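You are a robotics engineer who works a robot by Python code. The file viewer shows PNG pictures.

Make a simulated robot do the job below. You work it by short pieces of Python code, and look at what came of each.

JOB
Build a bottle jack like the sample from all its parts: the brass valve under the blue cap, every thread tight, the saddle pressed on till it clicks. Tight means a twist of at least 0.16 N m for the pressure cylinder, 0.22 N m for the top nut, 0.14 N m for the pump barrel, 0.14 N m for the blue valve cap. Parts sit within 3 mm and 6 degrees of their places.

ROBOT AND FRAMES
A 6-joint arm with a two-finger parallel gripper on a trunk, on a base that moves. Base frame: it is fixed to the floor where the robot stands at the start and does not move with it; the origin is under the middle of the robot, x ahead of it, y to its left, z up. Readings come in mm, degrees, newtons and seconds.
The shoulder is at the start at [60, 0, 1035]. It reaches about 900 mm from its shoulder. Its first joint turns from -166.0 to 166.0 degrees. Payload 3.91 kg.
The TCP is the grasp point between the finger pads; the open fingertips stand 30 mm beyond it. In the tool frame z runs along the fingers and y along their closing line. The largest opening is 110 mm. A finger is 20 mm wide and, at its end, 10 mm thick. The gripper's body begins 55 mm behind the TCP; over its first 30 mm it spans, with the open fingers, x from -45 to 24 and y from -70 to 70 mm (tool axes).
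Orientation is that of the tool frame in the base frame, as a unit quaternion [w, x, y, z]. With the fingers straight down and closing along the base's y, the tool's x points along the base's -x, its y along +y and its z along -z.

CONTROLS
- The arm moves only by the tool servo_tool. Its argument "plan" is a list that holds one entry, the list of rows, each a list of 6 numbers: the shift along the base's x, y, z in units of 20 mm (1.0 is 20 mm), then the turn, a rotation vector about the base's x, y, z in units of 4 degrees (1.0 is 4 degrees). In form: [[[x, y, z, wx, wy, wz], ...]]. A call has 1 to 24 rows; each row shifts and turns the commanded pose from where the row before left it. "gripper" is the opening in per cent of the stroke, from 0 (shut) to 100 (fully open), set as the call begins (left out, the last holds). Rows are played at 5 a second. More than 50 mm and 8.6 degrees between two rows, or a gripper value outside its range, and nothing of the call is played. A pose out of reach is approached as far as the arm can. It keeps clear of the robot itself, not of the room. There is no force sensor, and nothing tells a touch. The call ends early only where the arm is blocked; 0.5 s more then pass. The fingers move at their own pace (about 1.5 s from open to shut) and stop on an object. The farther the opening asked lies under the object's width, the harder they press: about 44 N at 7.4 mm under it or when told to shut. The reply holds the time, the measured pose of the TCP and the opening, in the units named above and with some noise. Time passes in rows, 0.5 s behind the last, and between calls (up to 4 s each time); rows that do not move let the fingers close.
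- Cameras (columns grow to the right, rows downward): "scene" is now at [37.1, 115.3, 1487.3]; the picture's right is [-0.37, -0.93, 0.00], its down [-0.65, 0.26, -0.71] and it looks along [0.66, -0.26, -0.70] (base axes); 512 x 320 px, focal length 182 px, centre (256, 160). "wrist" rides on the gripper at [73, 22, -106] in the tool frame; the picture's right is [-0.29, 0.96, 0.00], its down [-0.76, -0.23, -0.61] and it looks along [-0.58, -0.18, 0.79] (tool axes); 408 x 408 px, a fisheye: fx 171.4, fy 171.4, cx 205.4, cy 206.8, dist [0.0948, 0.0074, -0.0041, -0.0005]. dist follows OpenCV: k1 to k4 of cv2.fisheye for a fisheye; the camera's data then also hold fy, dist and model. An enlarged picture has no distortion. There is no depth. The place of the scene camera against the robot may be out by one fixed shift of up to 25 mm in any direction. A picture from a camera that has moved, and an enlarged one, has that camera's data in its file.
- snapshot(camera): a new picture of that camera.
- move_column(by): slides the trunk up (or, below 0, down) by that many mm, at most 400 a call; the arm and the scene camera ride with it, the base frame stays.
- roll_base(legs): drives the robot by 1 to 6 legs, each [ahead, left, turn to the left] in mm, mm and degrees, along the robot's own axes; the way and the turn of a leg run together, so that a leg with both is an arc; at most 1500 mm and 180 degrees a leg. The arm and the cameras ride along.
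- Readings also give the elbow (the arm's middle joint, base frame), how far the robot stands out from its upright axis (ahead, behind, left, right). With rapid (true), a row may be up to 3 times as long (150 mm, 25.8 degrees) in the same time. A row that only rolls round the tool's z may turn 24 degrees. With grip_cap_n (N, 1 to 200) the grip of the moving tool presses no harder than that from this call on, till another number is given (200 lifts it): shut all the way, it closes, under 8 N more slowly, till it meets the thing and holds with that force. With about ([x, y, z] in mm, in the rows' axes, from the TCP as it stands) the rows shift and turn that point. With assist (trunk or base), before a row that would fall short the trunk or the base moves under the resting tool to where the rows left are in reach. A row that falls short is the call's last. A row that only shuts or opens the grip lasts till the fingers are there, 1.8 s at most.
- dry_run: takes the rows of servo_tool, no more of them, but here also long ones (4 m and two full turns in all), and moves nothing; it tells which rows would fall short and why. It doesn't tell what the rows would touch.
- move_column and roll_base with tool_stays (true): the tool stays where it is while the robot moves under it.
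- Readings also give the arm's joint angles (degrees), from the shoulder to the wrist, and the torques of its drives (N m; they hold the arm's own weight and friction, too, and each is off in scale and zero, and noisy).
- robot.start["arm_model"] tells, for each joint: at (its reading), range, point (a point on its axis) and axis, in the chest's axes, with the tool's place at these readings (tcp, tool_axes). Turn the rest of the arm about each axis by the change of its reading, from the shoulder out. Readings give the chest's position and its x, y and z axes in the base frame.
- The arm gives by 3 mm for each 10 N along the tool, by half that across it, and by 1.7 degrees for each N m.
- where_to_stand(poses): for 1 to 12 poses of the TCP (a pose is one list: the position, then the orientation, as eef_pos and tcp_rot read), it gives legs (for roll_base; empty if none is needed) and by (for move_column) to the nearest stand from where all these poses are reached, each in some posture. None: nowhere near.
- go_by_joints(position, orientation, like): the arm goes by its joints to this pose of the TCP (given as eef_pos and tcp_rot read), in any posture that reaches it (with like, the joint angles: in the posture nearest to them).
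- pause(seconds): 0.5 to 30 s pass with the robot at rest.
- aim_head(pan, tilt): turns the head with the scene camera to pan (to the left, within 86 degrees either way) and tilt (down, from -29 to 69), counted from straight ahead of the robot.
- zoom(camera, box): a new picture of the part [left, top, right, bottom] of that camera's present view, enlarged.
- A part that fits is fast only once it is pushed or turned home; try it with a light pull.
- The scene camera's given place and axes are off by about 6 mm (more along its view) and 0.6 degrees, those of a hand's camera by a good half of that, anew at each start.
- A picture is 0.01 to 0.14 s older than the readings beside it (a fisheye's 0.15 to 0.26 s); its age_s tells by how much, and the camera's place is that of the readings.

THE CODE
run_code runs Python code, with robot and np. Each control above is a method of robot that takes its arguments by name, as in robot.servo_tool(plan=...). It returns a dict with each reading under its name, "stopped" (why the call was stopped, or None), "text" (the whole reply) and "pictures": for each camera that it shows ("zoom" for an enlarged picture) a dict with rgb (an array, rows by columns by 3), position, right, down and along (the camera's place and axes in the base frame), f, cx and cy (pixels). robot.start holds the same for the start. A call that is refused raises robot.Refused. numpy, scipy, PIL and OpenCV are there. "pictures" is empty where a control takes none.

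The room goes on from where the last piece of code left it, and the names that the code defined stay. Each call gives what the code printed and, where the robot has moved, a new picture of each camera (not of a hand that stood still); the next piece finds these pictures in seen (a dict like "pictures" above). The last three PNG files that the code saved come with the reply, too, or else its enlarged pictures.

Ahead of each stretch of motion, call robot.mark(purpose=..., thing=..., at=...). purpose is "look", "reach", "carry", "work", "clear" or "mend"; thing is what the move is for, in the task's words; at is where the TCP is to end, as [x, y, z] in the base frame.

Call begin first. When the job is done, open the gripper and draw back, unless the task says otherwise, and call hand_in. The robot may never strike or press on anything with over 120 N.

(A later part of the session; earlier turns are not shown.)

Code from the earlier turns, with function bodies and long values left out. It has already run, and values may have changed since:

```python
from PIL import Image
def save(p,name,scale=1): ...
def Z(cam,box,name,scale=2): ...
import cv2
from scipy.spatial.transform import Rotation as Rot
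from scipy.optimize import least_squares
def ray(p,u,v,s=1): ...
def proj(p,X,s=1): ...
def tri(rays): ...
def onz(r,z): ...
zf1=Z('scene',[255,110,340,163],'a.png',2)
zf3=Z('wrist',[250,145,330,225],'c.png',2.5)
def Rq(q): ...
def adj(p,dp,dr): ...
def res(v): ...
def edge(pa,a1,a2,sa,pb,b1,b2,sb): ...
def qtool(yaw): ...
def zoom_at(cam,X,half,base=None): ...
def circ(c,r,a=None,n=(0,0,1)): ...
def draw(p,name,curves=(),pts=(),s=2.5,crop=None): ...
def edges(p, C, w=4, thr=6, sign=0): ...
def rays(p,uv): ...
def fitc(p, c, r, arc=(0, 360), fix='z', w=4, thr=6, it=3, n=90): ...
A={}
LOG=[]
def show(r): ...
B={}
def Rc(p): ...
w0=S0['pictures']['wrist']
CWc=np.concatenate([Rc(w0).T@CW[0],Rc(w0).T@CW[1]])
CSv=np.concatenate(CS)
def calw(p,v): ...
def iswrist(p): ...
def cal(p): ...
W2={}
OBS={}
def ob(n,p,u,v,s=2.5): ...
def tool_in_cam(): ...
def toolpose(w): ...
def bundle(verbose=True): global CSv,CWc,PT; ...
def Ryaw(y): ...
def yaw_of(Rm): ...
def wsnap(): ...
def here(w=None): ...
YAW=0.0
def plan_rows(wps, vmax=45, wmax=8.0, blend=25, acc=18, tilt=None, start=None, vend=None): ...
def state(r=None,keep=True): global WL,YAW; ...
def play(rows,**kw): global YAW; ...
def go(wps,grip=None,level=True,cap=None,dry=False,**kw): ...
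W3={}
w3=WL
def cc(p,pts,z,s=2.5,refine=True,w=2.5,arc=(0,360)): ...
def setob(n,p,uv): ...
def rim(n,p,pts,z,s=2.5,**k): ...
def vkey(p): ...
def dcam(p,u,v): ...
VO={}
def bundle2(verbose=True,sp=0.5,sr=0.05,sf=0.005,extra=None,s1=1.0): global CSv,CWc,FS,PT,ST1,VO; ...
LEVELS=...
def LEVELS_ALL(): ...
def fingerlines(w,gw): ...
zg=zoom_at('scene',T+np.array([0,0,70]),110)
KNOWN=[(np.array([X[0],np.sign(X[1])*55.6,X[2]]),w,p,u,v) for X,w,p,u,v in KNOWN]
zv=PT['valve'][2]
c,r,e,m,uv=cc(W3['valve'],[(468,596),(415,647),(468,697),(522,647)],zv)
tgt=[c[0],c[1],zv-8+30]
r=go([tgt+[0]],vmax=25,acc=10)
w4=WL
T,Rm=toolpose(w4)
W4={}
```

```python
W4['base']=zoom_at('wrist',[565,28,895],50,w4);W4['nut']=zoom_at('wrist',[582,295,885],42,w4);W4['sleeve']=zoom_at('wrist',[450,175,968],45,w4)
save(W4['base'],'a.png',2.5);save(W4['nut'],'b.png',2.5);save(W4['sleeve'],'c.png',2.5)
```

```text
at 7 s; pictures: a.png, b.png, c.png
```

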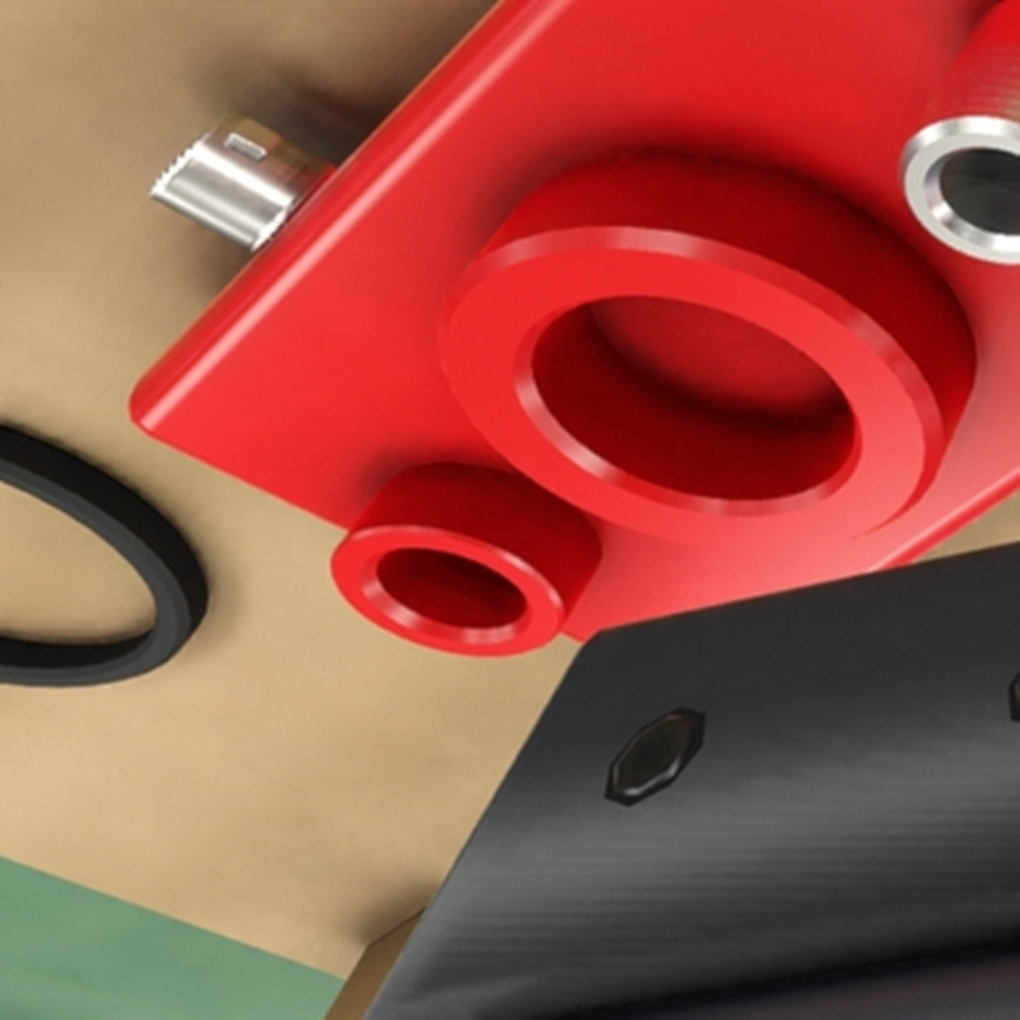

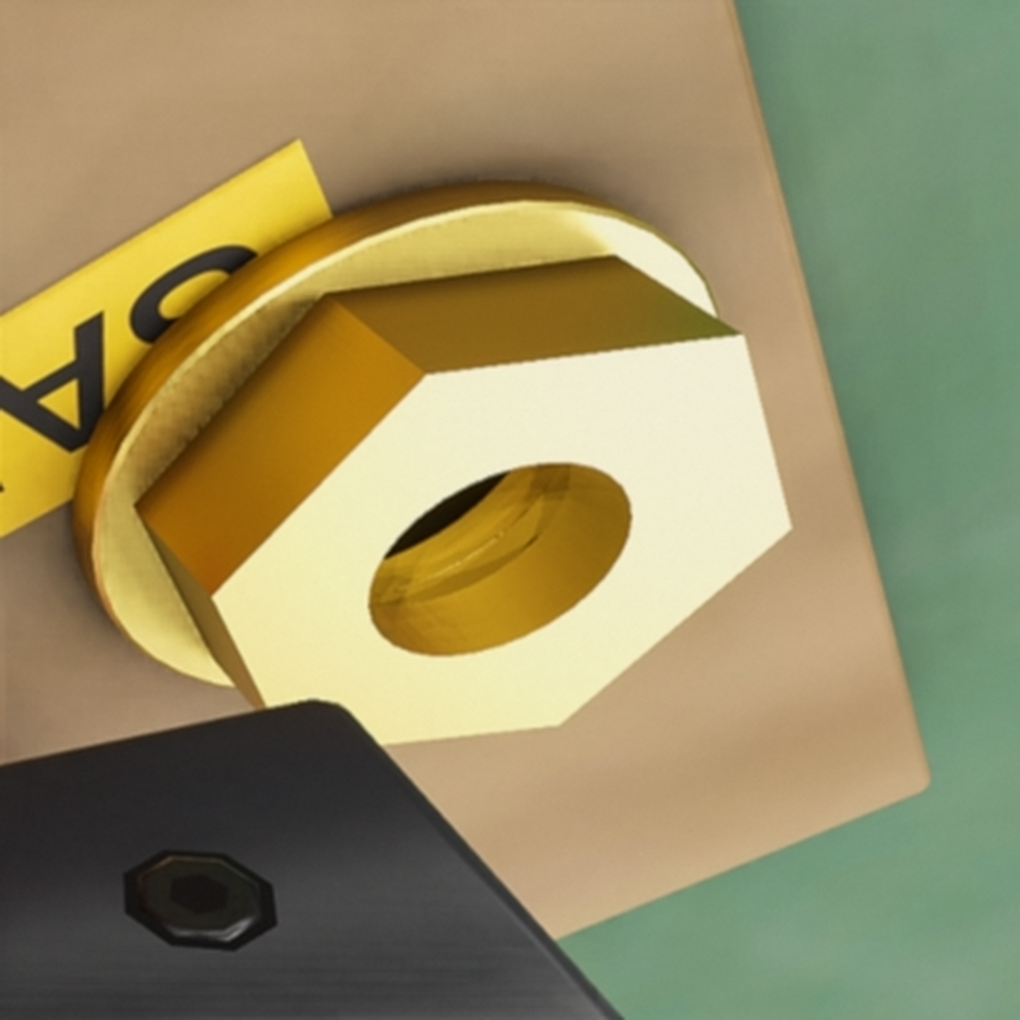

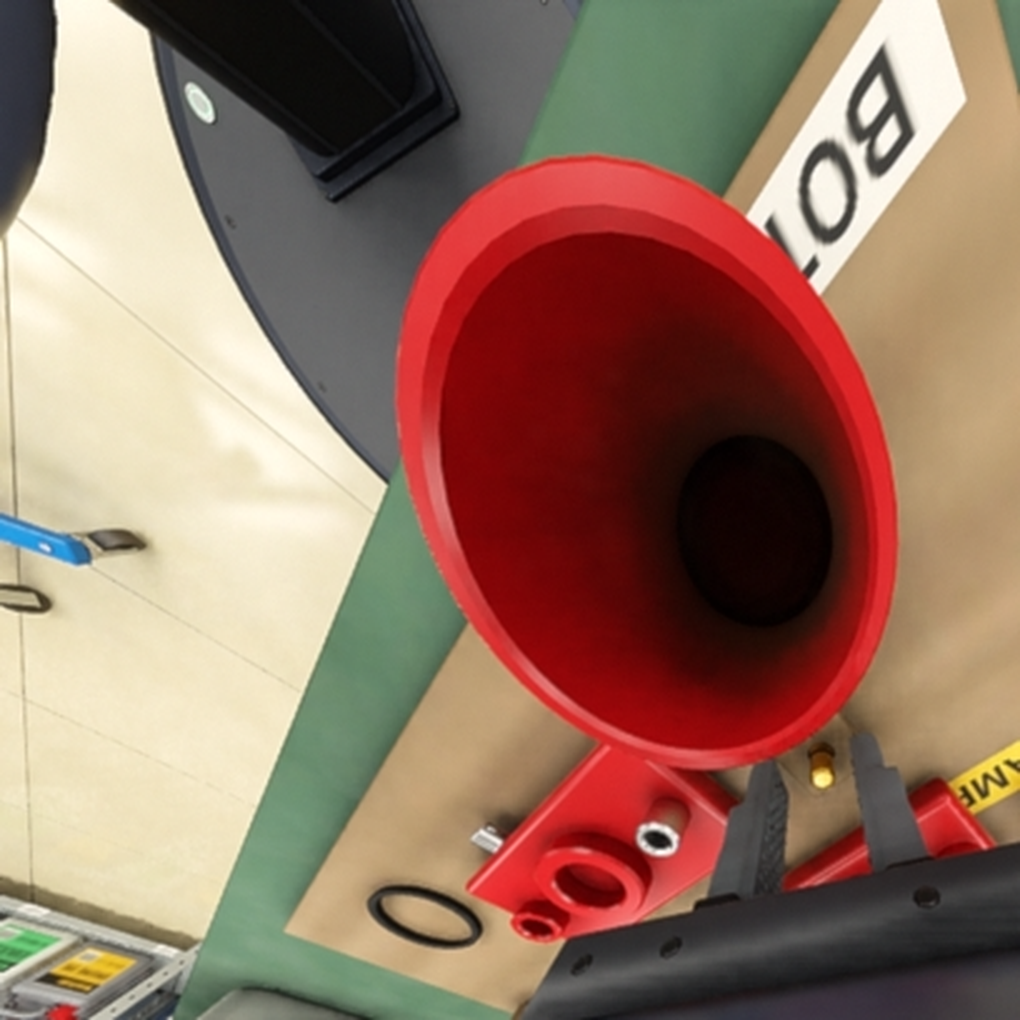

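```python
def cal0(p): return calw(p,CWc) if iswrist(p) else adj(p,CSv[:3],CSv[3:])
def cal(p):
    q=cal0(p);k=vkey(p)
    return adj(q,VO[k][:3],VO[k][3:]) if k in VO else q
def truepose(w):
    T,Rm=toolpose(w);k=vkey(w)
    if k in VO:
        Rr=Rot.from_rotvec(np.radians(VO[k][3:])).as_matrix();c=cal0(w)['position']
        T=c+VO[k][:3]+Rr@(T-c);Rm=Rr@Rm
    return T,Rm
rim('valve',W4['tips'],[(553,537),(483,598),(553,657),(623,598)],899)
rim('stud',W4['stud'],[(575,418),(447,500),(635,651),(765,565)],908.5,refine=False)
rim('boss',W4['base'],[(640,296),(515,370),(740,516),(863,440)],902,refine=False)
rim('pboss',W4['base'],[(420,548),(362,580),(475,642),(530,610)],899,refine=False)
rim('nut top',W4['nut'],[(555,462),(632,515),(445,657),(368,605)],890)
rim('sleeve top',W4['sleeve'],[(590,155),(397,390),(720,768),(898,545)],968.5)
for n,(u,v) in dict(n1=(424,375),n2=(744,335),n3=(792,528),n4=(560,726),n6=(213,596)).items(): ob(n,W4['nut'],u,v)
ob('vFR',W4['tips'],498,758);ob('farleft',W4['nut'],932,788);ob('nearright',W4['sleeve'],285,933)
ob('lab1',W4['nut'],301,139);ob('lab1',W3['nut'],255,179);ob('lab1',B['sleeve'],212,308)
LEVELS[0].append('lab1')
bundle2(verbose=['valve','stud','boss','pboss','vNR','bNLb','nut top','sleeve top','lab1','nearright'],sp=1.1,sr=0.08,s1=0.5,sf=0.002)
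for w in (w0,W2['base'],w3,w4):
    T,Rm=truepose(w);print(T,'valve in tool',Rm.T@(PT['valve']-T),Rot.from_matrix(Rm@Ryaw(0).T).as_rotvec(degrees=True))
```

```text
valve [530.77 177.41 899.  ] r 3.17 med 0.03 [553.67 598.33]
stud [534.07 105.15 908.5 ] r 6.41 med 0.00 [606.61 537.15]
boss [555.85  53.31 902.  ] r 17.41 med 0.00 [692.27 412.12]
pboss [577.79   0.91 899.  ] r 9.32 med 0.00 [446.74 596.11]
nut top [584.07 297.38 890.  ] r 11.23 med 0.04 [497.87 563.16]
sleeve top [452.18 177.47 968.5 ] r 29.34 med 0.04 [668.94 573.  ]
cost 42.4 scene [ 1.97 17.37 -2.17  0.39 -0.35  0.41] wrist [-2.7  -3.13 -3.38  0.11  0.2   0.21] [0.4  0.48 0.44 0.17 0.13 0.09] f% [-0.03  0.  ] stand1 [ 0.21  0.    0.   -0.  ]
   s [  37.1  115.3 1487.3] [-0.13 -0.03 -0.09  0.01 -0.01 -0.01]
   w [ 337.  -110.9 1252.3] [ 0.23 -0.86 -0.27 -0.01  0.04 -0.04]
   w [ 452.8  198.7 1090.7] [ 0.62  0.81 -0.    0.05 -0.04 -0.  ]
   w [ 457.5  197.6 1025.3] [-1.82 -0.83 -0.08  0.01 -0.   -0.03]
   s [ 149.8  -35.1 1487.3] [ 0.14  0.09  0.07  0.   -0.    0.02]
   w [ 451.  -261.8 1252.6] [-0.82 -0.09 -0.27 -0.02  0.02  0.04]
nearright [ 555.79 -208.69  869.15] [1.77 1.55 1.21] [0.3 1.9 1.4]
nut top [582.28 296.48 890.49] [1.35 1.33 1.24] [0.6 0.3 0.6 0.5 0.6]
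sleeve top [450.12 176.74 968.86] [0.92 0.87 0.97] [0.1 0.2 0.1 0.2 0.3]
stud [532.13 104.22 908.26] [1.04 0.82 0.99] [1.6 1.6 0.1 0.7 0.3 0.2 0.4]
boss [554.1   52.05 901.55] [1.08 0.8  1.01] [0.7 2.  1.6 1.2 0.8 0.1]
pboss [576.22  -0.63 898.68] [1.11 0.77 1.02] [0.1 0.2 0.5 0.6 0.8]
valve [529.06 176.52 898.66] [1.14 0.94 1.24] [0.6 1.  0.2 0.2]
bNLb [645.5  -35.13 869.16] [1.29 0.82 1.19] [1.  1.2 0.5 0.7 1.1]
vNR [519.79 154.57 878.43] [1.1  0.92 1.17] [0.8 0.3 0.2]
lab1 [544.18 285.96 869.16] [1.2  1.32 1.21] [0.5 0.4 0.5]
known [0.4 0.3 1.9 1.1 1.6 0.1 1.9 0.8 0.8 2.4]
[ 410.43 -134.12 1146.04] valve in tool [-118.85  310.81  247.06] [-0.06  0.01  0.04]
[ 523.31 -284.04 1146.25] valve in tool [ -6.56 460.41 247.84] [0.03 0.05 0.07]
[526.78 177.29 984.8 ] valve in tool [-2.17 -0.76 86.14] [-0.01 -0.07  0.08]
[528.79 174.53 919.15] valve in tool [-0.29  1.98 20.49] [-0.    0.06  0.06]
at 7 s; pictures: none, as the robot has not moved
```

```python
def rel(d,yaw=0,n=1,grip=None,cap=None,hold=0,tilt=(0,0)):
    rows=np.zeros((n+hold,6));rows[:n,:3]=np.array(d)/20/n;rows[:n,5]=yaw/4/n;rows[:n,3:5]=np.array(tilt)/4/n
    a={}
    if grip is not None: a['gripper']=grip/1.1
    if cap is not None: a['grip_cap_n']=cap
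    r=play(rows,**a);state(r);return r
robot.mark(purpose='reach',thing='brass valve',at=[529,176,920])
r=rel([0.3,2.0,1.0],grip=0,cap=30,hold=4)
w5=WL;T,Rm=toolpose(w5)
W5={'tips':zoom_at('wrist',T+Rm@np.array([0,0,28]),24,w5),'stud':zoom_at('wrist',PT['stud'],18,w5)}
save(W5['tips'],'a.png',2.5)
```

```text
t 8.0 stop None eef [529.0, 178.6, 921.9] w 9.1 q [-42.4, 40.7, 0.0, 81.2, 0.0, 58.3, 42.4] tq [1.68, -15.33, 0.11, -6.59, 0.1, 0.11, 0.01] chest z 1034.3
   TCP [531.77 176.97 920.75] yaw 0.04 tilt [-0.31  0.13]
at 8 s; pictures: scene, wrist, a.png
```

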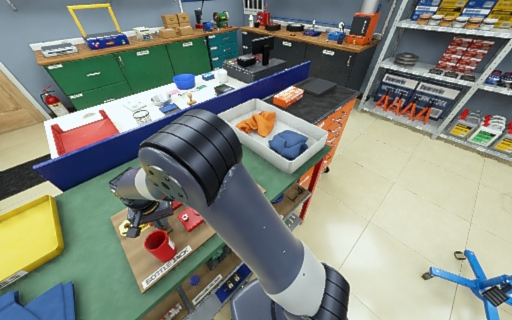

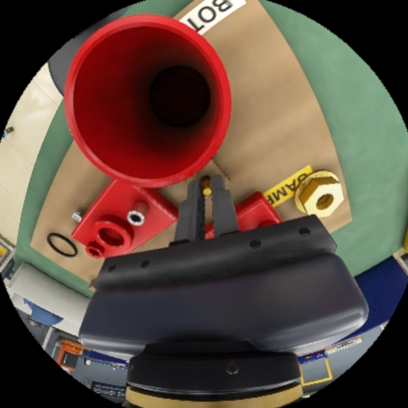

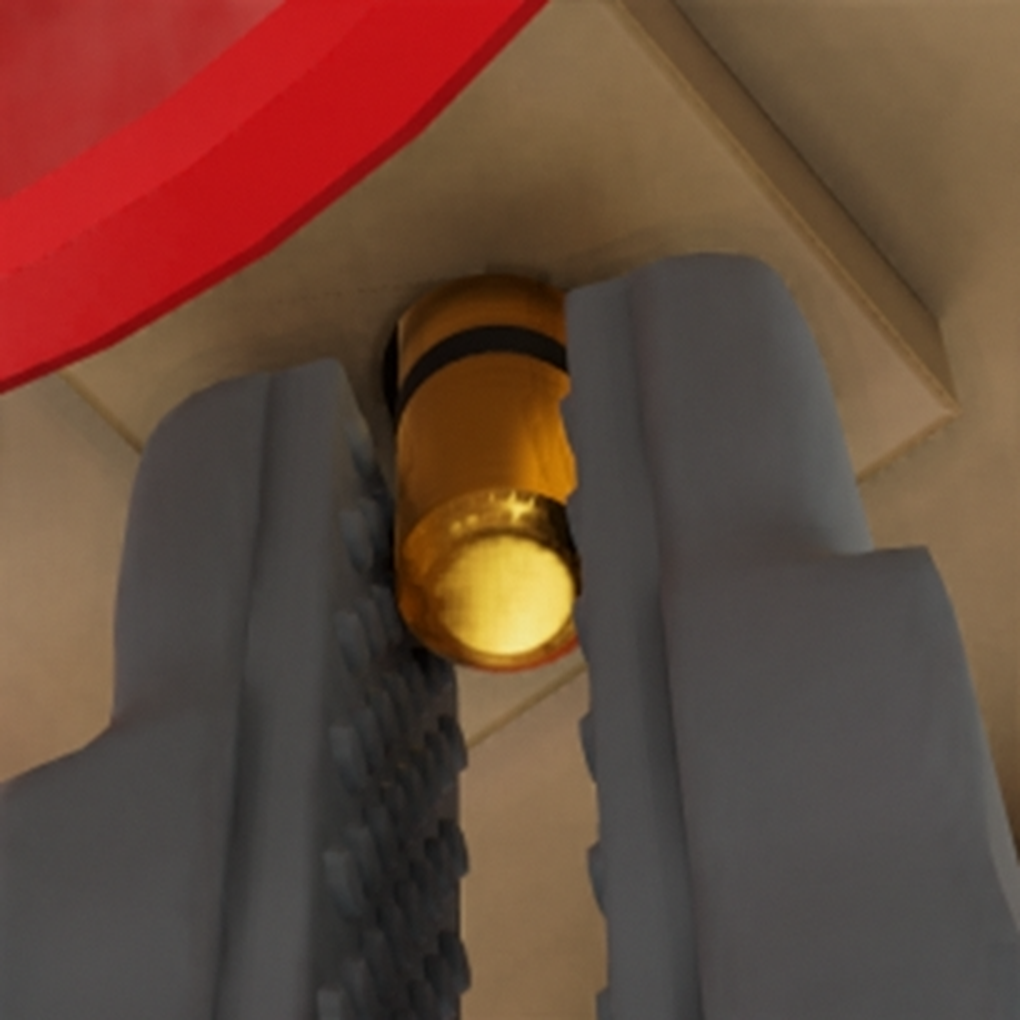

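```python
def seg(a,b,n=14,m=0.12): 
    t=np.linspace(m,1-m,n)[:,None];return np.array(a)*(1-t)+np.array(b)*t
def ring_(c,r,n=60): return circ(c,r,np.linspace(0,2*np.pi,n))
def lm_curves(n):
    L=LM[n];c=PT[n]
    if 'r' in L: return [ring_(c+np.array([0,0,dz]),r) for r,dz in L['r']]
    q=[PT[k] for k in L['poly']];return [seg(q[i],q[(i+1)%len(q)]) for i in range(len(q) if L.get('closed',True) else len(q)-1)]
def gradimg(p,sig=1.0):
    img=p['rgb'].astype(np.float32);img=cv2.GaussianBlur(img,(0,0),sig)
    return cv2.Sobel(img,cv2.CV_32F,1,0,ksize=3)/8,cv2.Sobel(img,cv2.CV_32F,0,1,ksize=3)/8
def coarse(q,curves,rng=4,step=0.2,capg=8):
    gx,gy=gradimg(q,1.2);H,W=gx.shape[:2];X=np.concatenate(curves);nr=[]
    for C in curves:
        t=np.gradient(proj(q,C),axis=0);t/=np.linalg.norm(t,axis=1)[:,None];nr.append(np.stack([-t[:,1],t[:,0]],1))
    nr=np.concatenate(nr);g=np.arange(-rng,rng+1e-6,step);D=np.array([(a,b,0) for a in g for b in g])
    uv=proj(q,X[None]+D[:,None]);iu=np.clip(uv[...,0].astype(int),0,W-1);iv=np.clip(uv[...,1].astype(int),0,H-1)
    ok=(uv[...,0]>0)&(uv[...,0]<W)&(uv[...,1]>0)&(uv[...,1]<H)
    gn=np.linalg.norm(gx[iv,iu]*nr[None,:,0,None]+gy[iv,iu]*nr[None,:,1,None],axis=2);gt=np.linalg.norm(-gx[iv,iu]*nr[None,:,1,None]+gy[iv,iu]*nr[None,:,0,None],axis=2)
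    sc=(np.tanh(np.clip(gn-gt,0,None)/capg)*ok).mean(1);j=np.argmax(sc);return D[j],sc[j]
def refine(q,curves,d,w=2.5,thr=5):
    for it in range(2):
        Pn=[];E=[];N=[]
        for C in curves:
            e,i=edges(q,C+d,w,thr)
            if len(i)==0: continue
            t=np.gradient(proj(q,C+d),axis=0);t/=np.linalg.norm(t,axis=1)[:,None]
            Pn.append(C[i]);E.append(e);N.append(np.stack([-t[i,1],t[i,0]],1))
        if not Pn: return d,9,0,np.zeros((0,2))
        Pn,E,N=map(np.concatenate,(Pn,E,N))
        s=least_squares(lambda v:((proj(q,Pn+[v[0],v[1],0])-E)*N).sum(1),d[:2],loss='cauchy',f_scale=0.5);d=np.array([*s.x,0])
    return d,float(np.median(np.abs(s.fun))),float((np.abs(s.fun)<0.8).sum()/sum(map(len,curves))),E
def sheet(items,name,s=1.25,cols=3):
    ims=[]
    for q,curves in items:
        draw(q,'_t.jpg',curves,s=s);ims.append(Image.open('_t.jpg').copy())
    w_=max(i.width for i in ims);h_=max(i.height for i in ims);c=min(cols,len(ims));r=(len(ims)+c-1)//c
    im=Image.new('RGB',(w_*c,h_*r))
    for k,i in enumerate(ims): im.paste(i,((k%c)*w_,(k//c)*h_))
    im.save(name)
def solve_view(w,names,sp=1.2,sr=0.08):
    k=vkey(w);O=[(n,)+o for n in names for o in OBS[n] if vkey(o[0])==k]
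    def f(v):
        r=list(v[:3]/sp)+list(v[3:]/sr)
        for n,p,u,vv in O:
            q=adj(cal0(p),v[:3],v[3:]);dd=np.linalg.norm(PT[n]-q['position']);o,d=ray(q,u,vv)
            a=np.cross(d,[0,0,1.]);a/=np.linalg.norm(a);e=PT[n]-o;sg=np.hypot(0.12,dd*0.5/p['f']);r+=[e@a/sg,e@np.cross(d,a)/sg]
        return np.array(r)
    s=least_squares(f,np.zeros(6),loss='soft_l1');VO[k]=s.x
    return s.x,np.hypot(s.fun[6::2],s.fun[7::2]),np.sqrt(np.diag(np.linalg.inv(s.jac.T@s.jac)))[:3]
def locate(names,w=None,name='loc.png',rng=4,minin=0.3):
    global EST,ESTR
    w=w or WL;items=[];good=[]
    for n in names:
        cv_=lm_curves(n);X=np.concatenate(cv_);c=(X.max(0)+X.min(0))/2;h=np.linalg.norm(X-c,axis=1).max()+6
        try: p=zoom_at('wrist',c,h,w)
        except Exception as ex: print(n,'no view',ex);continue
        q=cal0(p);d,sc=coarse(q,cv_,rng);d,m,fr,E=refine(q,cv_,d)
        items.append((q,[C+d for C in cv_]));print('  ',n,d[:2],'score %.2f med %.2f in %.2f'%(sc,m,fr))
        if fr>minin: setob(n,p,proj(q,PT[n]+d));good.append(n)
    v,rr,sd=solve_view(w,good);print('  view offset',v,'res',np.round(rr,1),'sd',sd)
    if name: sheet(items,name)
    EST,ESTR=truepose(w);y=yaw_of(ESTR);print('  TRUE TCP',EST,'yaw %.2f'%y,'tilt',Rot.from_matrix(ESTR@Ryaw(y).T).as_rotvec(degrees=True)[:2])
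    return EST,ESTR
for p,pts in [(W4['stud'],[(565,389),(405,495),(650,679),(806,570)]),(W3['stud'],[(415,497),(289,600),(465,749),(586,640)])]:
    print(cc(p,pts,PT['stud'][2],refine=False)[:2])
LM={'stud':dict(r=[(6.38,0),(8.08,0)]),'sleeve top':dict(r=[(29.35,0)]),'nut top':dict(r=[(11.23,0)]),'n1':dict(poly=['n1','n2','n3','n4','n5','n6']),
    'boss':dict(r=[(17.4,0),(16.3,-1.1)]),'pboss':dict(r=[(9.3,0),(8.2,-1.1)]),'vNR':dict(poly=['vNR','vNL','vFL','vFR']),'bNL':dict(poly=['bNL','bFL','bFR','bNR'])}
locate(['stud','sleeve top','nut top','n1','boss','pboss'],w5)
```

```text
(array([532.25, 104.16, 908.26]), np.float64(8.032861619971781))
(array([532.25, 104.26, 908.26]), np.float64(8.049167549860794))
   stud [ 3.44 -1.42] score 0.81 med 0.66 in 0.60
   sleeve top [ 1.77 -0.28] score 0.92 med 1.24 in 0.22
   nut top [3.24 0.71] score 1.00 med 0.44 in 0.63
   n1 [3.36 0.98] score 0.89 med 0.24 in 0.65
   boss [ 3.32 -2.58] score 0.71 med 0.96 in 0.33
   pboss [ 3.91 -3.29] score 0.82 med 0.92 in 0.42
  view offset [-2.01 -0.03 -1.66  0.08  0.    0.01] res [2.2 1.5 0.9 1.8 0.2] sd [0.24 0.36 0.21]
  TRUE TCP [529.76 177.1  919.06] yaw 0.05 tilt [-0.23  0.14]
at 8 s; pictures: loc.png
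```

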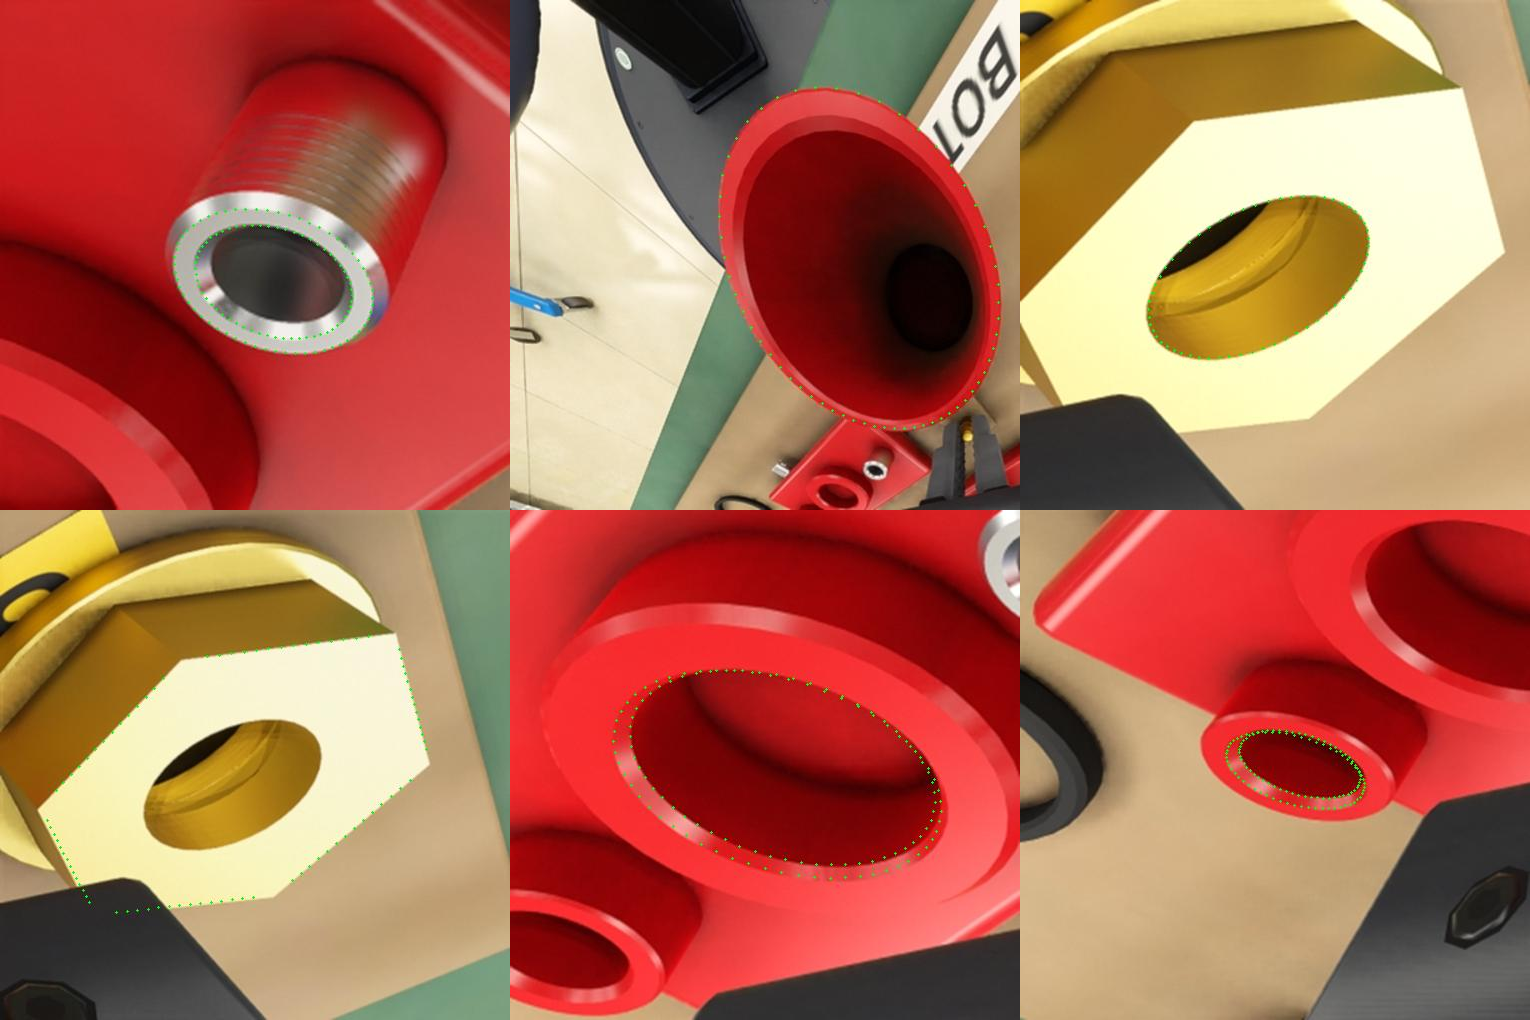

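```python
def locate(names,w=None,name='loc.png',rng=4,minin=0.3,quiet=False):
    global EST,ESTR
    w=w or WL;pics={};VO.pop(vkey(w),None)
    for n in names:
        cv_=lm_curves(n);X=np.concatenate(cv_);c=(X.max(0)+X.min(0))/2;h=np.linalg.norm(X-c,axis=1).max()+6
        try: pics[n]=zoom_at('wrist',c,h,w)
        except Exception as ex: print(n,'no view',ex)
    for ps in range(3):
        items=[];good=[];txt=[]
        for n,p in pics.items():
            cv_=lm_curves(n);q=cal(p);d,sc=coarse(q,cv_,rng if ps==0 else 1.4,0.2 if ps==0 else 0.1);d,m,fr,E=refine(q,cv_,d)
            items.append((q,[C+d for C in cv_]));txt.append('%s %s in %.2f'%(n,d[:2],fr))
            OBS[n]=[o for o in OBS[n] if vkey(o[0])!=vkey(w)]
            if fr>(minin if ps else 0.12): setob(n,p,proj(q,PT[n]+d));good.append(n)
        v,rr,sd=solve_view(w,good)
    print('  ','; '.join(txt));print('   view offset',v,'sd',sd)
    if name: sheet(items,name)
    EST,ESTR=truepose(w);y=yaw_of(ESTR);print('   TRUE TCP',EST,'yaw %.2f'%y,'tilt',Rot.from_matrix(ESTR@Ryaw(y).T).as_rotvec(degrees=True)[:2])
    return EST,ESTR
LM['stud']=dict(r=[(6.38,0),(8.04,0)])
locate(['stud','sleeve top','nut top','n1','boss','pboss'],w5,name=None)
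c,r_,e,m,uv=cc(W5['tips'],[(503,533),(435,595),(503,654),(573,595)],PT['valve'][2],refine=False)
hv=ESTR.T@(c-EST);print('valve top',c,r_,'in tool',hv)
def goto(wps,start=None,grip=None,cap=None,level=True,settle=0,dry=False,**kw):
    T=EST if start is None else np.array(start);y=yaw_of(ESTR);y=YAW+((y-YAW+180)%360-180)
    tilt=Rot.from_matrix(ESTR@Ryaw(y).T).as_rotvec(degrees=True)
    rows=plan_rows(wps,start=list(T)+[y],tilt=tilt if level else None,**kw)
    if settle: rows=np.vstack([rows,np.zeros((settle,6))])
    if dry:
        print(len(rows),robot.dry_run(plan=[rows[:24].round(5).tolist()])['text']);return
    a={}
    if grip is not None: a['gripper']=grip/1.1
    if cap is not None: a['grip_cap_n']=cap
    r=play(rows,**a);print('rows',len(rows),'aim',np.array(wps[-1]));state(r);return r
st=PT['stud'];tg=[st[0]+hv[0],st[1]-hv[1],st[2]+29.5+hv[2]+5]
robot.mark(purpose='carry',thing='brass valve',at=[round(x) for x in tg])
r=goto([(EST[0],EST[1],tg[2]+4,0),tg+[0]],vmax=30,acc=10,vend=6,blend=22,level=False)
locate(['stud','sleeve top','nut top','vNR','boss','pboss'])
w6=WL;W6={'tips':zoom_at('wrist',st+[0,0,14],26,w6)};save(W6['tips'],'a.png',2.5)
```

```text
stud [0.1  0.02] in 0.93; sleeve top [0.37 0.28] in 0.33; nut top [-0.19 -0.09] in 1.00; n1 [0.03 0.12] in 0.88; boss [-0.04 -0.14] in 0.57; pboss [-0.11 -0.12] in 0.45
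   view offset [-2.33 -0.22 -1.51  0.13 -0.03  0.05] sd [0.22 0.25 0.2 ]
   TRUE TCP [529.52 177.05 919.24] yaw 0.08 tilt [-0.19  0.1 ]
valve top [528.98 176.83 898.66] 3.2191408660599503 in tool [ 0.5  -0.15 20.58]
rows 8 aim [532.62 104.37 963.34   0.  ]
t 10.1 stop None eef [533.1, 105.5, 967.0] w 0.0 q [-35.1, 31.1, 0.0, 88.1, 0.2, 60.8, 35.0] tq [1.3, -13.4, -0.03, -6.38, 0.04, 0.12, 0.04] chest z 1034.3
   TCP [533.52 104.53 965.62] yaw 0.14 tilt [0.03 0.13]
   stud [0.15 0.2 ] in 0.68; sleeve top [ 0.21 -0.57] in 0.42; nut top [-0.04 -0.06] in 1.00; vNR [-0.19  0.05] in 0.70; boss [ 0.06 -0.08] in 0.61; pboss [-0.03 -0.06] in 0.33
   view offset [ 0.1   1.11 -1.4   0.05 -0.01 -0.  ] sd [0.24 0.32 0.24]
   TRUE TCP [533.64 105.73 964.22] yaw 0.13 tilt [0.08 0.12]
at 10 s; pictures: scene, wrist, loc.png, a.png
```

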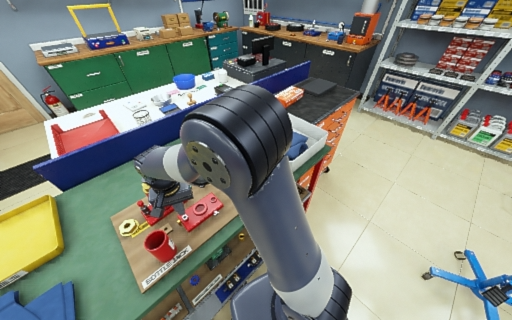

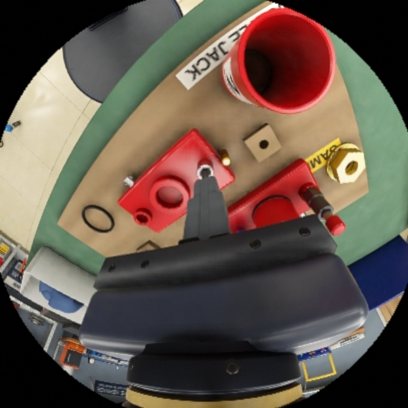

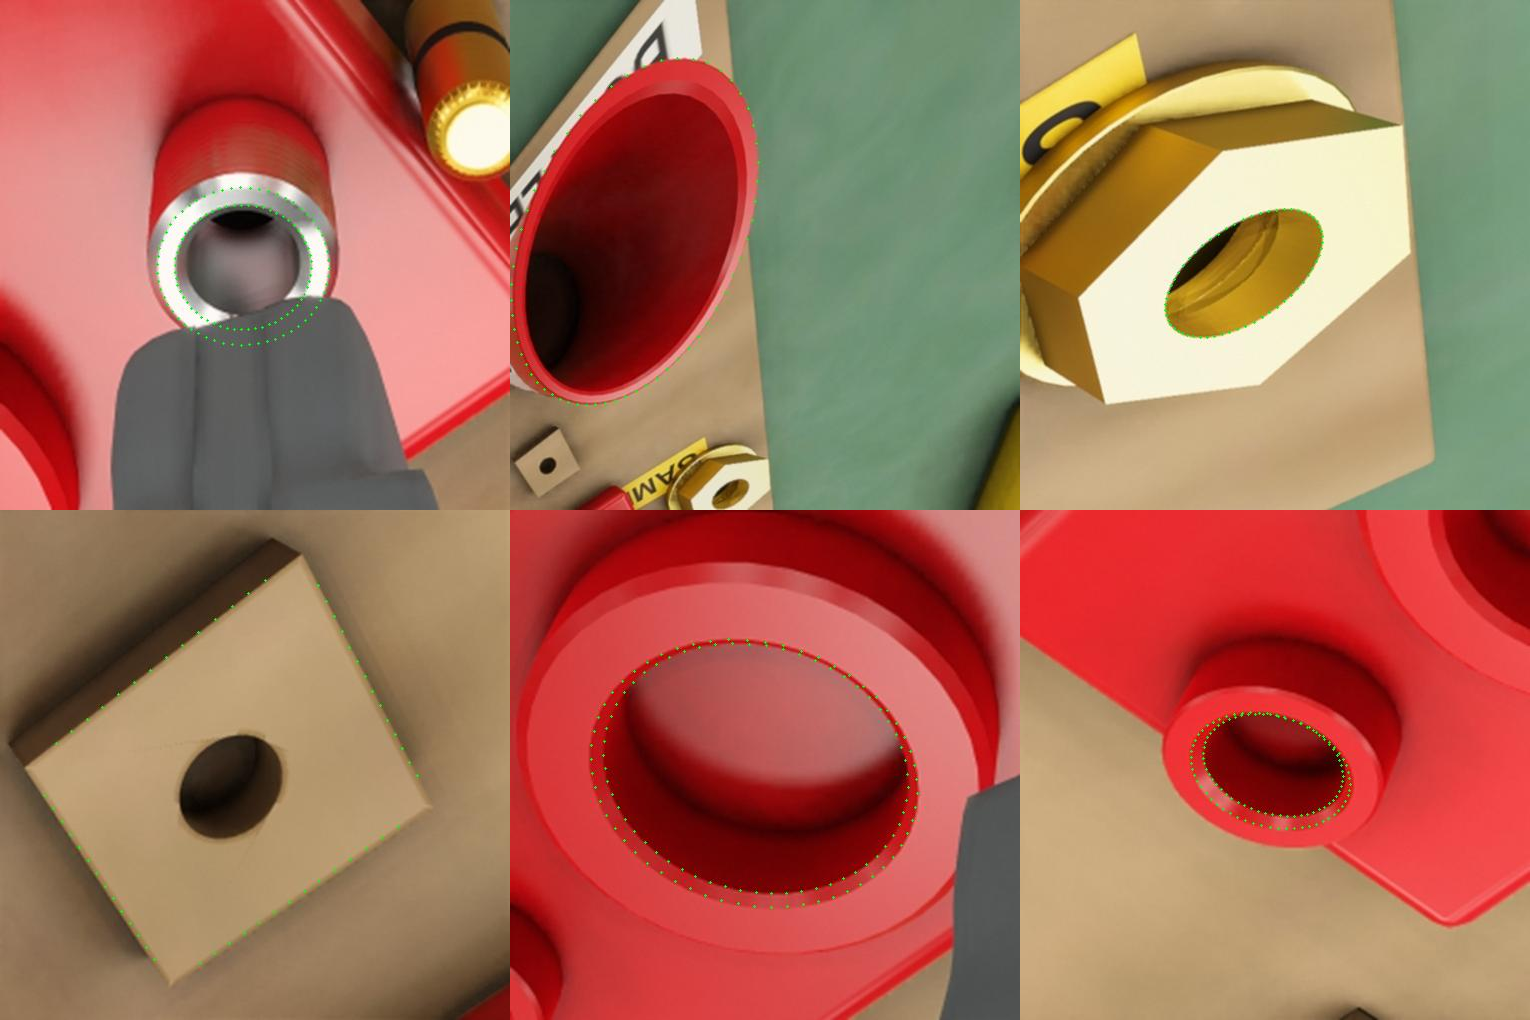

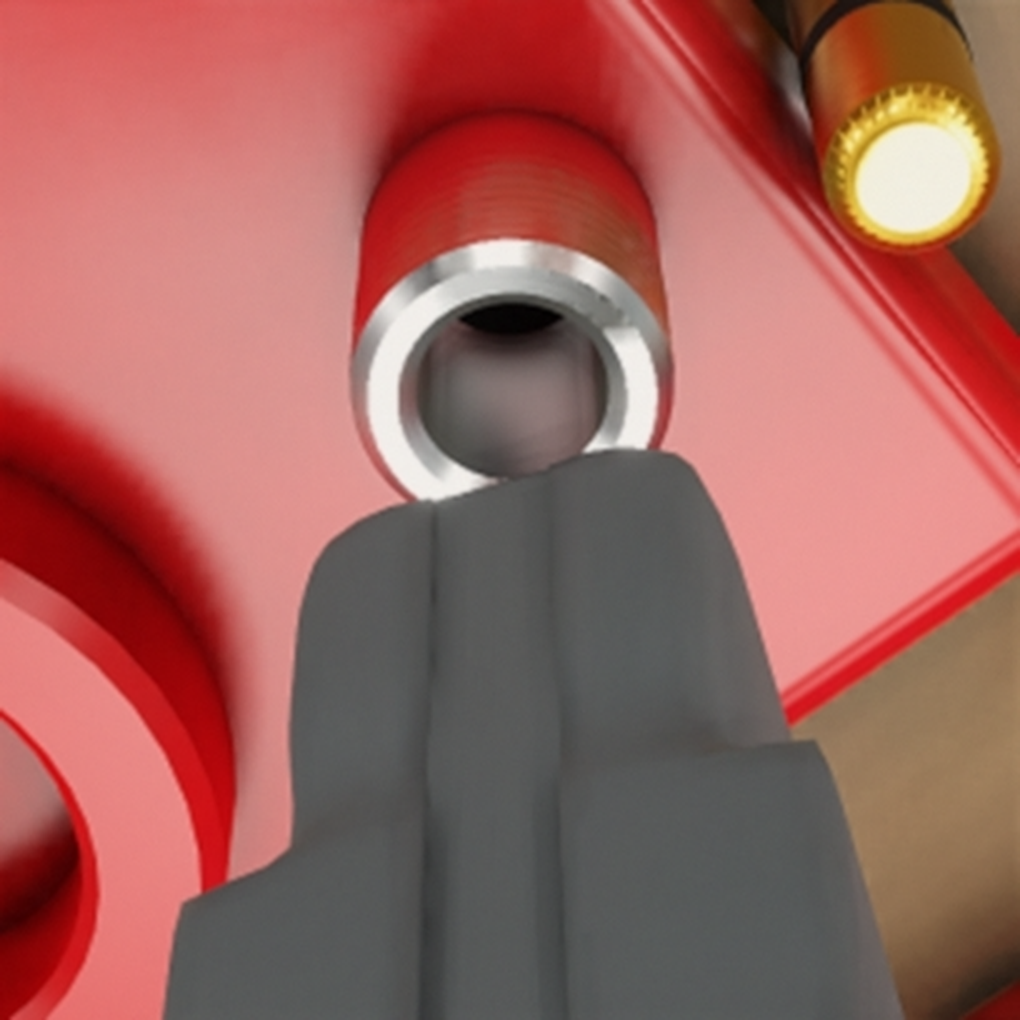

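```python
w=wsnap();print(w['position'],WL['position'],w['age_s'])
p1=zoom_at('wrist',[525,135,885],32,w);save(p1,'a.png',2.5)
p2=zoom_at('scene',[525,135,885],20);save(p2,'b.png',2.5)
print(LOG[-1]['text'])
```

```text
[ 460.5  126.6 1071.8] [ 460.5  126.6 1071.8] 0.185
t: 10.1
eef_pos: [533.1, 105.5, 967.0]
tcp_rot: [-0.001, -0.001, 1.0, 0.001]
gripper_width: 0.0
joint angles: [-35.1, 31.1, 0.0, 88.1, 0.2, 60.8, 35.0]
joint torques: [1.3, -13.4, -0.03, -6.38, 0.04, 0.12, 0.04]
elbow: [303.4, -53.6, 1362.0]
joints allow a turn about the tool's z of: [130.0, -200.0]
trunk travel left (down, up): [-475.0, 115.0]
robot x, y, heading: [112.7, -149.9, -0.0]
stands out: [478.0, 296.0, 311.0, 296.0]
chest position: [112.9, -148.4, 1034.3]
chest axes: [[1.0, 0.0013, -0.0005], [-0.0013, 1.0, -0.001], [0.0005, 0.001, 1.0]]
head pan, tilt: [-21.4, 44.5]
at 10 s; pictures: a.png, b.png
```

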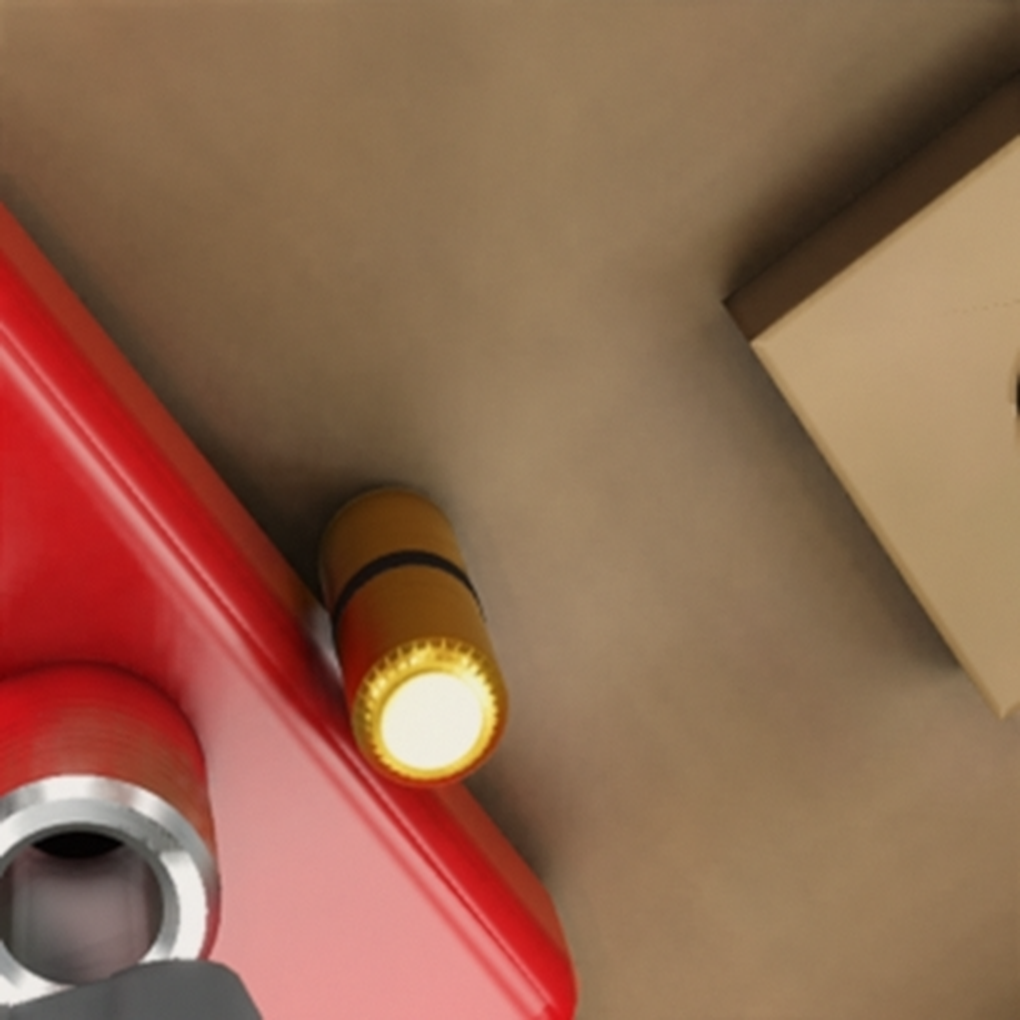

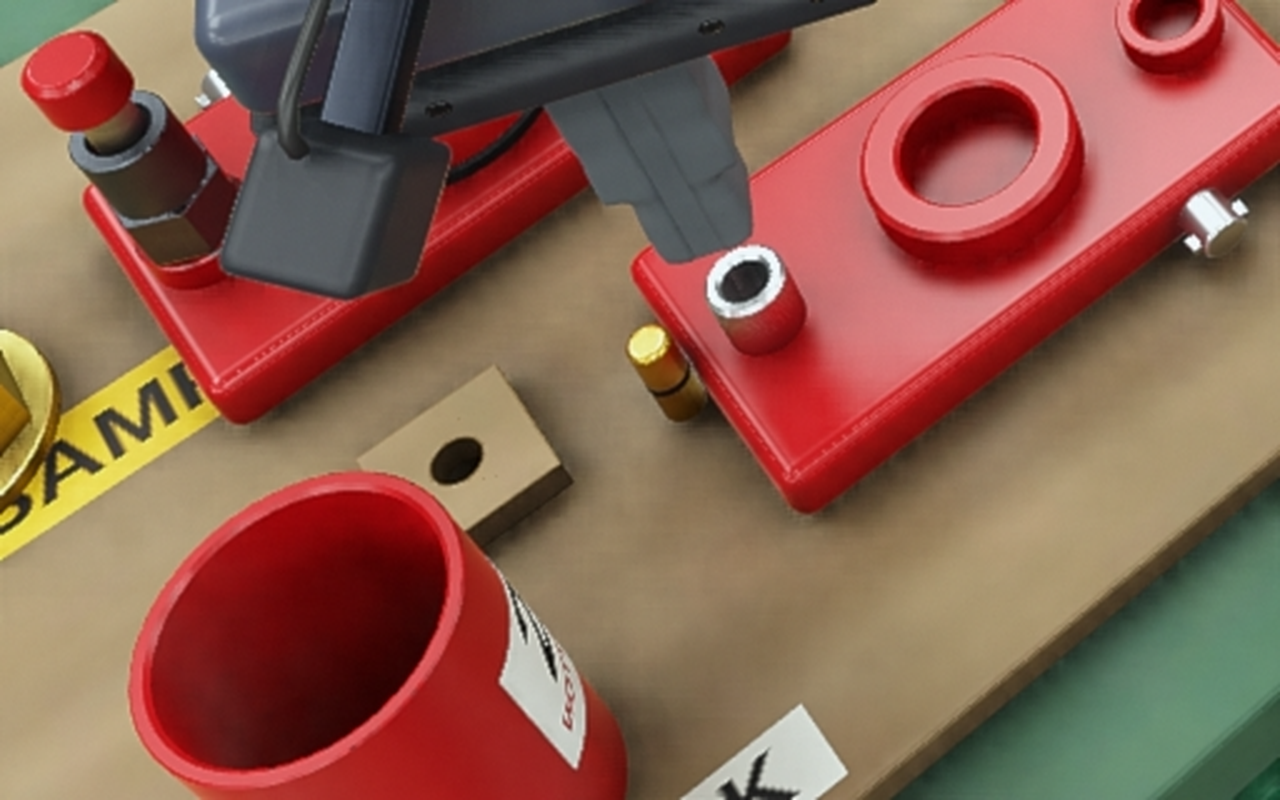

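```python
q=cal(p1)
c,r_,e,m,uv=cc(p1,[(432,671),(381,720),(432,769),(483,720)],898.66);print(c,r_,m)
c2,r2,e,m=fitc(q,c,3.2,fix='r',w=2);print('by radius',c2)
print('tri',tri([ray(q,*uv),ray(cal(p2),648,342,2.5)]))
draw(q,'a.png',[circ([c[0],c[1],z],4.85) for z in(869.2,880.5,896.5)]+[circ(c,3.2)])
st=PT['stud']
rows=plan_rows([(529.52,177.05,967.34,0),(532.62,104.37,963.34,0)],start=[529.52,177.05,919.24,0],vmax=30,acc=10,vend=6,blend=22)
print(np.array([529.52,177.05,919.24])+np.cumsum(rows[:,:3]*20,0))
for u,v in[(0,205),(545,880),(577,990)]: print(onz(ray(q,u,v,2.5),869.2))
draw(cal(p2),'b.png',fingerlines(w,1.2)+[circ([c[0],c[1],z],4.85) for z in(869.2,896.5)]+[circ(st,8)])
```

```text
[530.39 128.57 898.66] 3.204571352132207 0.02172516559063764
by radius [530.3  128.57 898.86]
tri (array([530.33, 128.61, 898.71]), [0.1, 0.1])
[[529.52 177.05 924.58]
 [529.52 177.05 938.81]
 [529.73 172.17 960.79]
 [530.71 149.09 965.8 ]
 [531.53 129.93 964.75]
 [532.12 116.08 963.98]
 [532.48 107.56 963.52]
 [532.62 104.37 963.34]]
[499.25 109.08 869.2 ]
[558.29 134.61 869.2 ]
[568.4  135.22 869.2 ]
at 10 s; pictures: a.png, b.png
```

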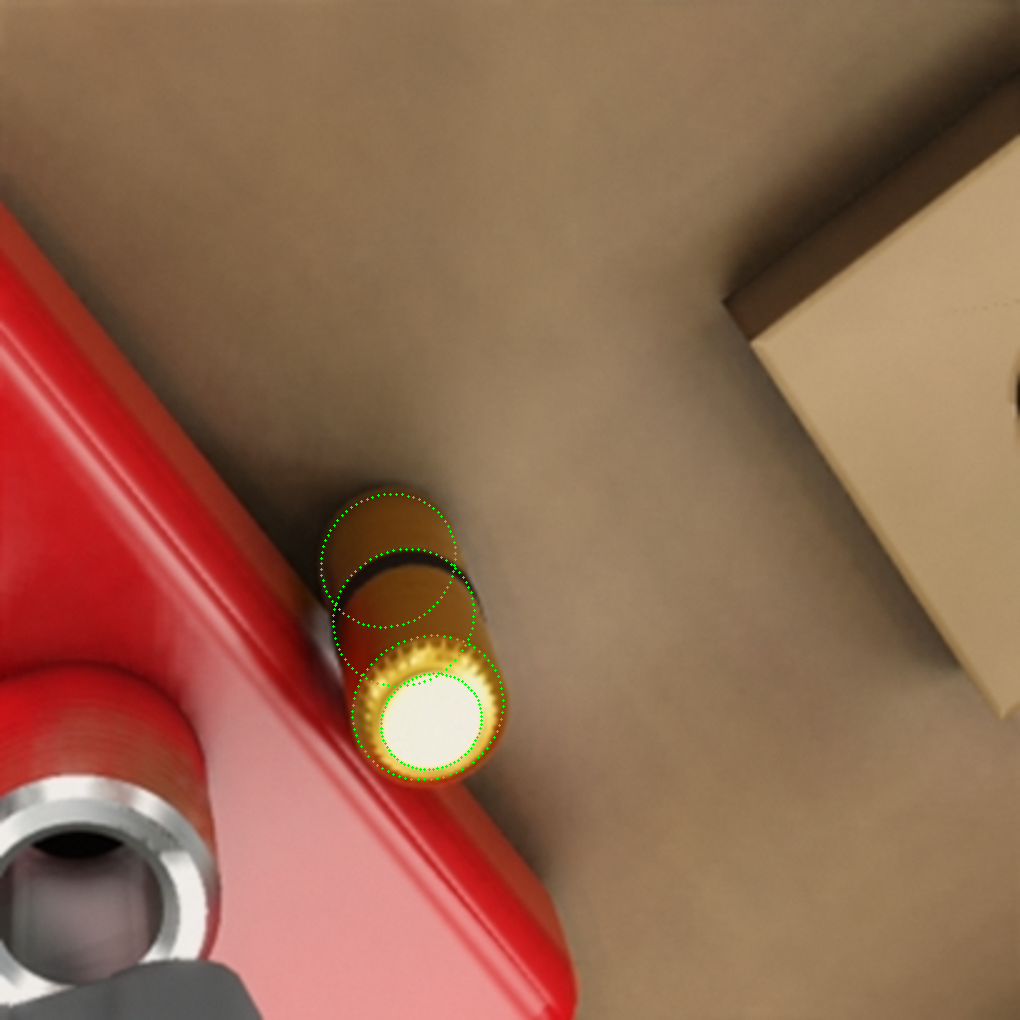

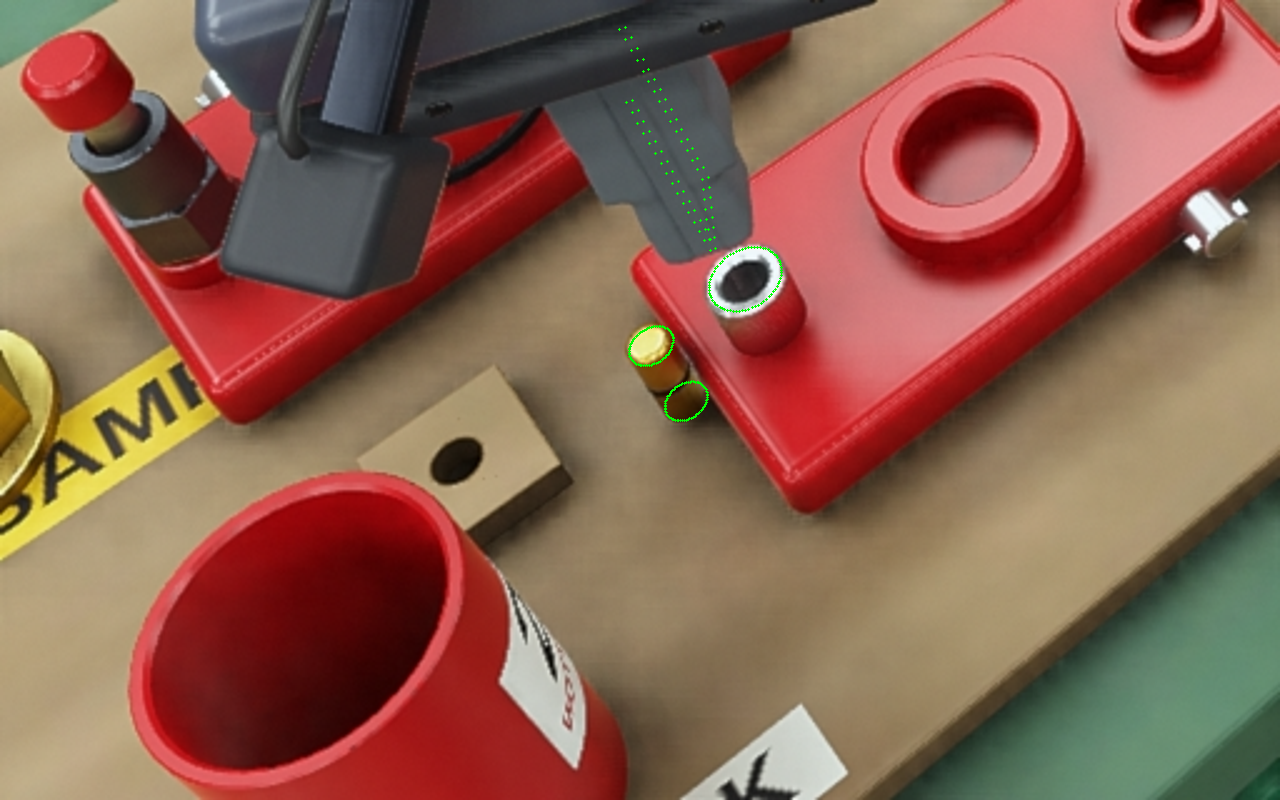

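```python
T,Rm=truepose(w4)
for p,u,v in[(W4['nut'],335,703),(W4['base'],592,633)]:
    print('rail corner',Rm.T@(onz(ray(cal(p),u,v,2.5),T[2]+55)-T))
T,Rm=truepose(w3)
def box(x0,x1,y0,y1,z0,z1,T,Rm):
    L=[]
    for z in(z0,z1):
        c=[(x0,y0,z),(x1,y0,z),(x1,y1,z),(x0,y1,z)]
        L+=[T+seg(c[i],c[(i+1)%4],25,0)@Rm.T for i in range(4)]
    return L
draw(cal(zg),'a.png',box(-45,24,-56,56,-55,-105,T,Rm))
T,Rm=truepose(w0)
draw(cal(zf1),'b.png',box(-45,24,-56,56,-55,-105,T,Rm))
sc=PT['s saddle']
p=A['samplelow']
draw(cal(p),'c.png',[circ([sc[0],sc[1],z],r) for z,r in[(sc[2],16),(990,31),(994,31),(886,30),(890,30),(1012,26.3)]]+[circ(PT['s cap'],11),circ(PT['s plunger'],7)]+[circ([*PT['boss'][:2],z],25.5) for z in(886,900.5)]+[circ([*st[:2],886],9)])
print(sc,PT['s cap'],PT['s plunger'])
```

```text
rail corner [ 22.45  54.7  -54.98]
rail corner [ 22.6  -53.98 -54.97]
[ 625.9   176.32 1040.64] [649.1  124.36 924.49] [600.81 227.53 966.1 ]
at 10 s; pictures: a.png, b.png, c.png
```

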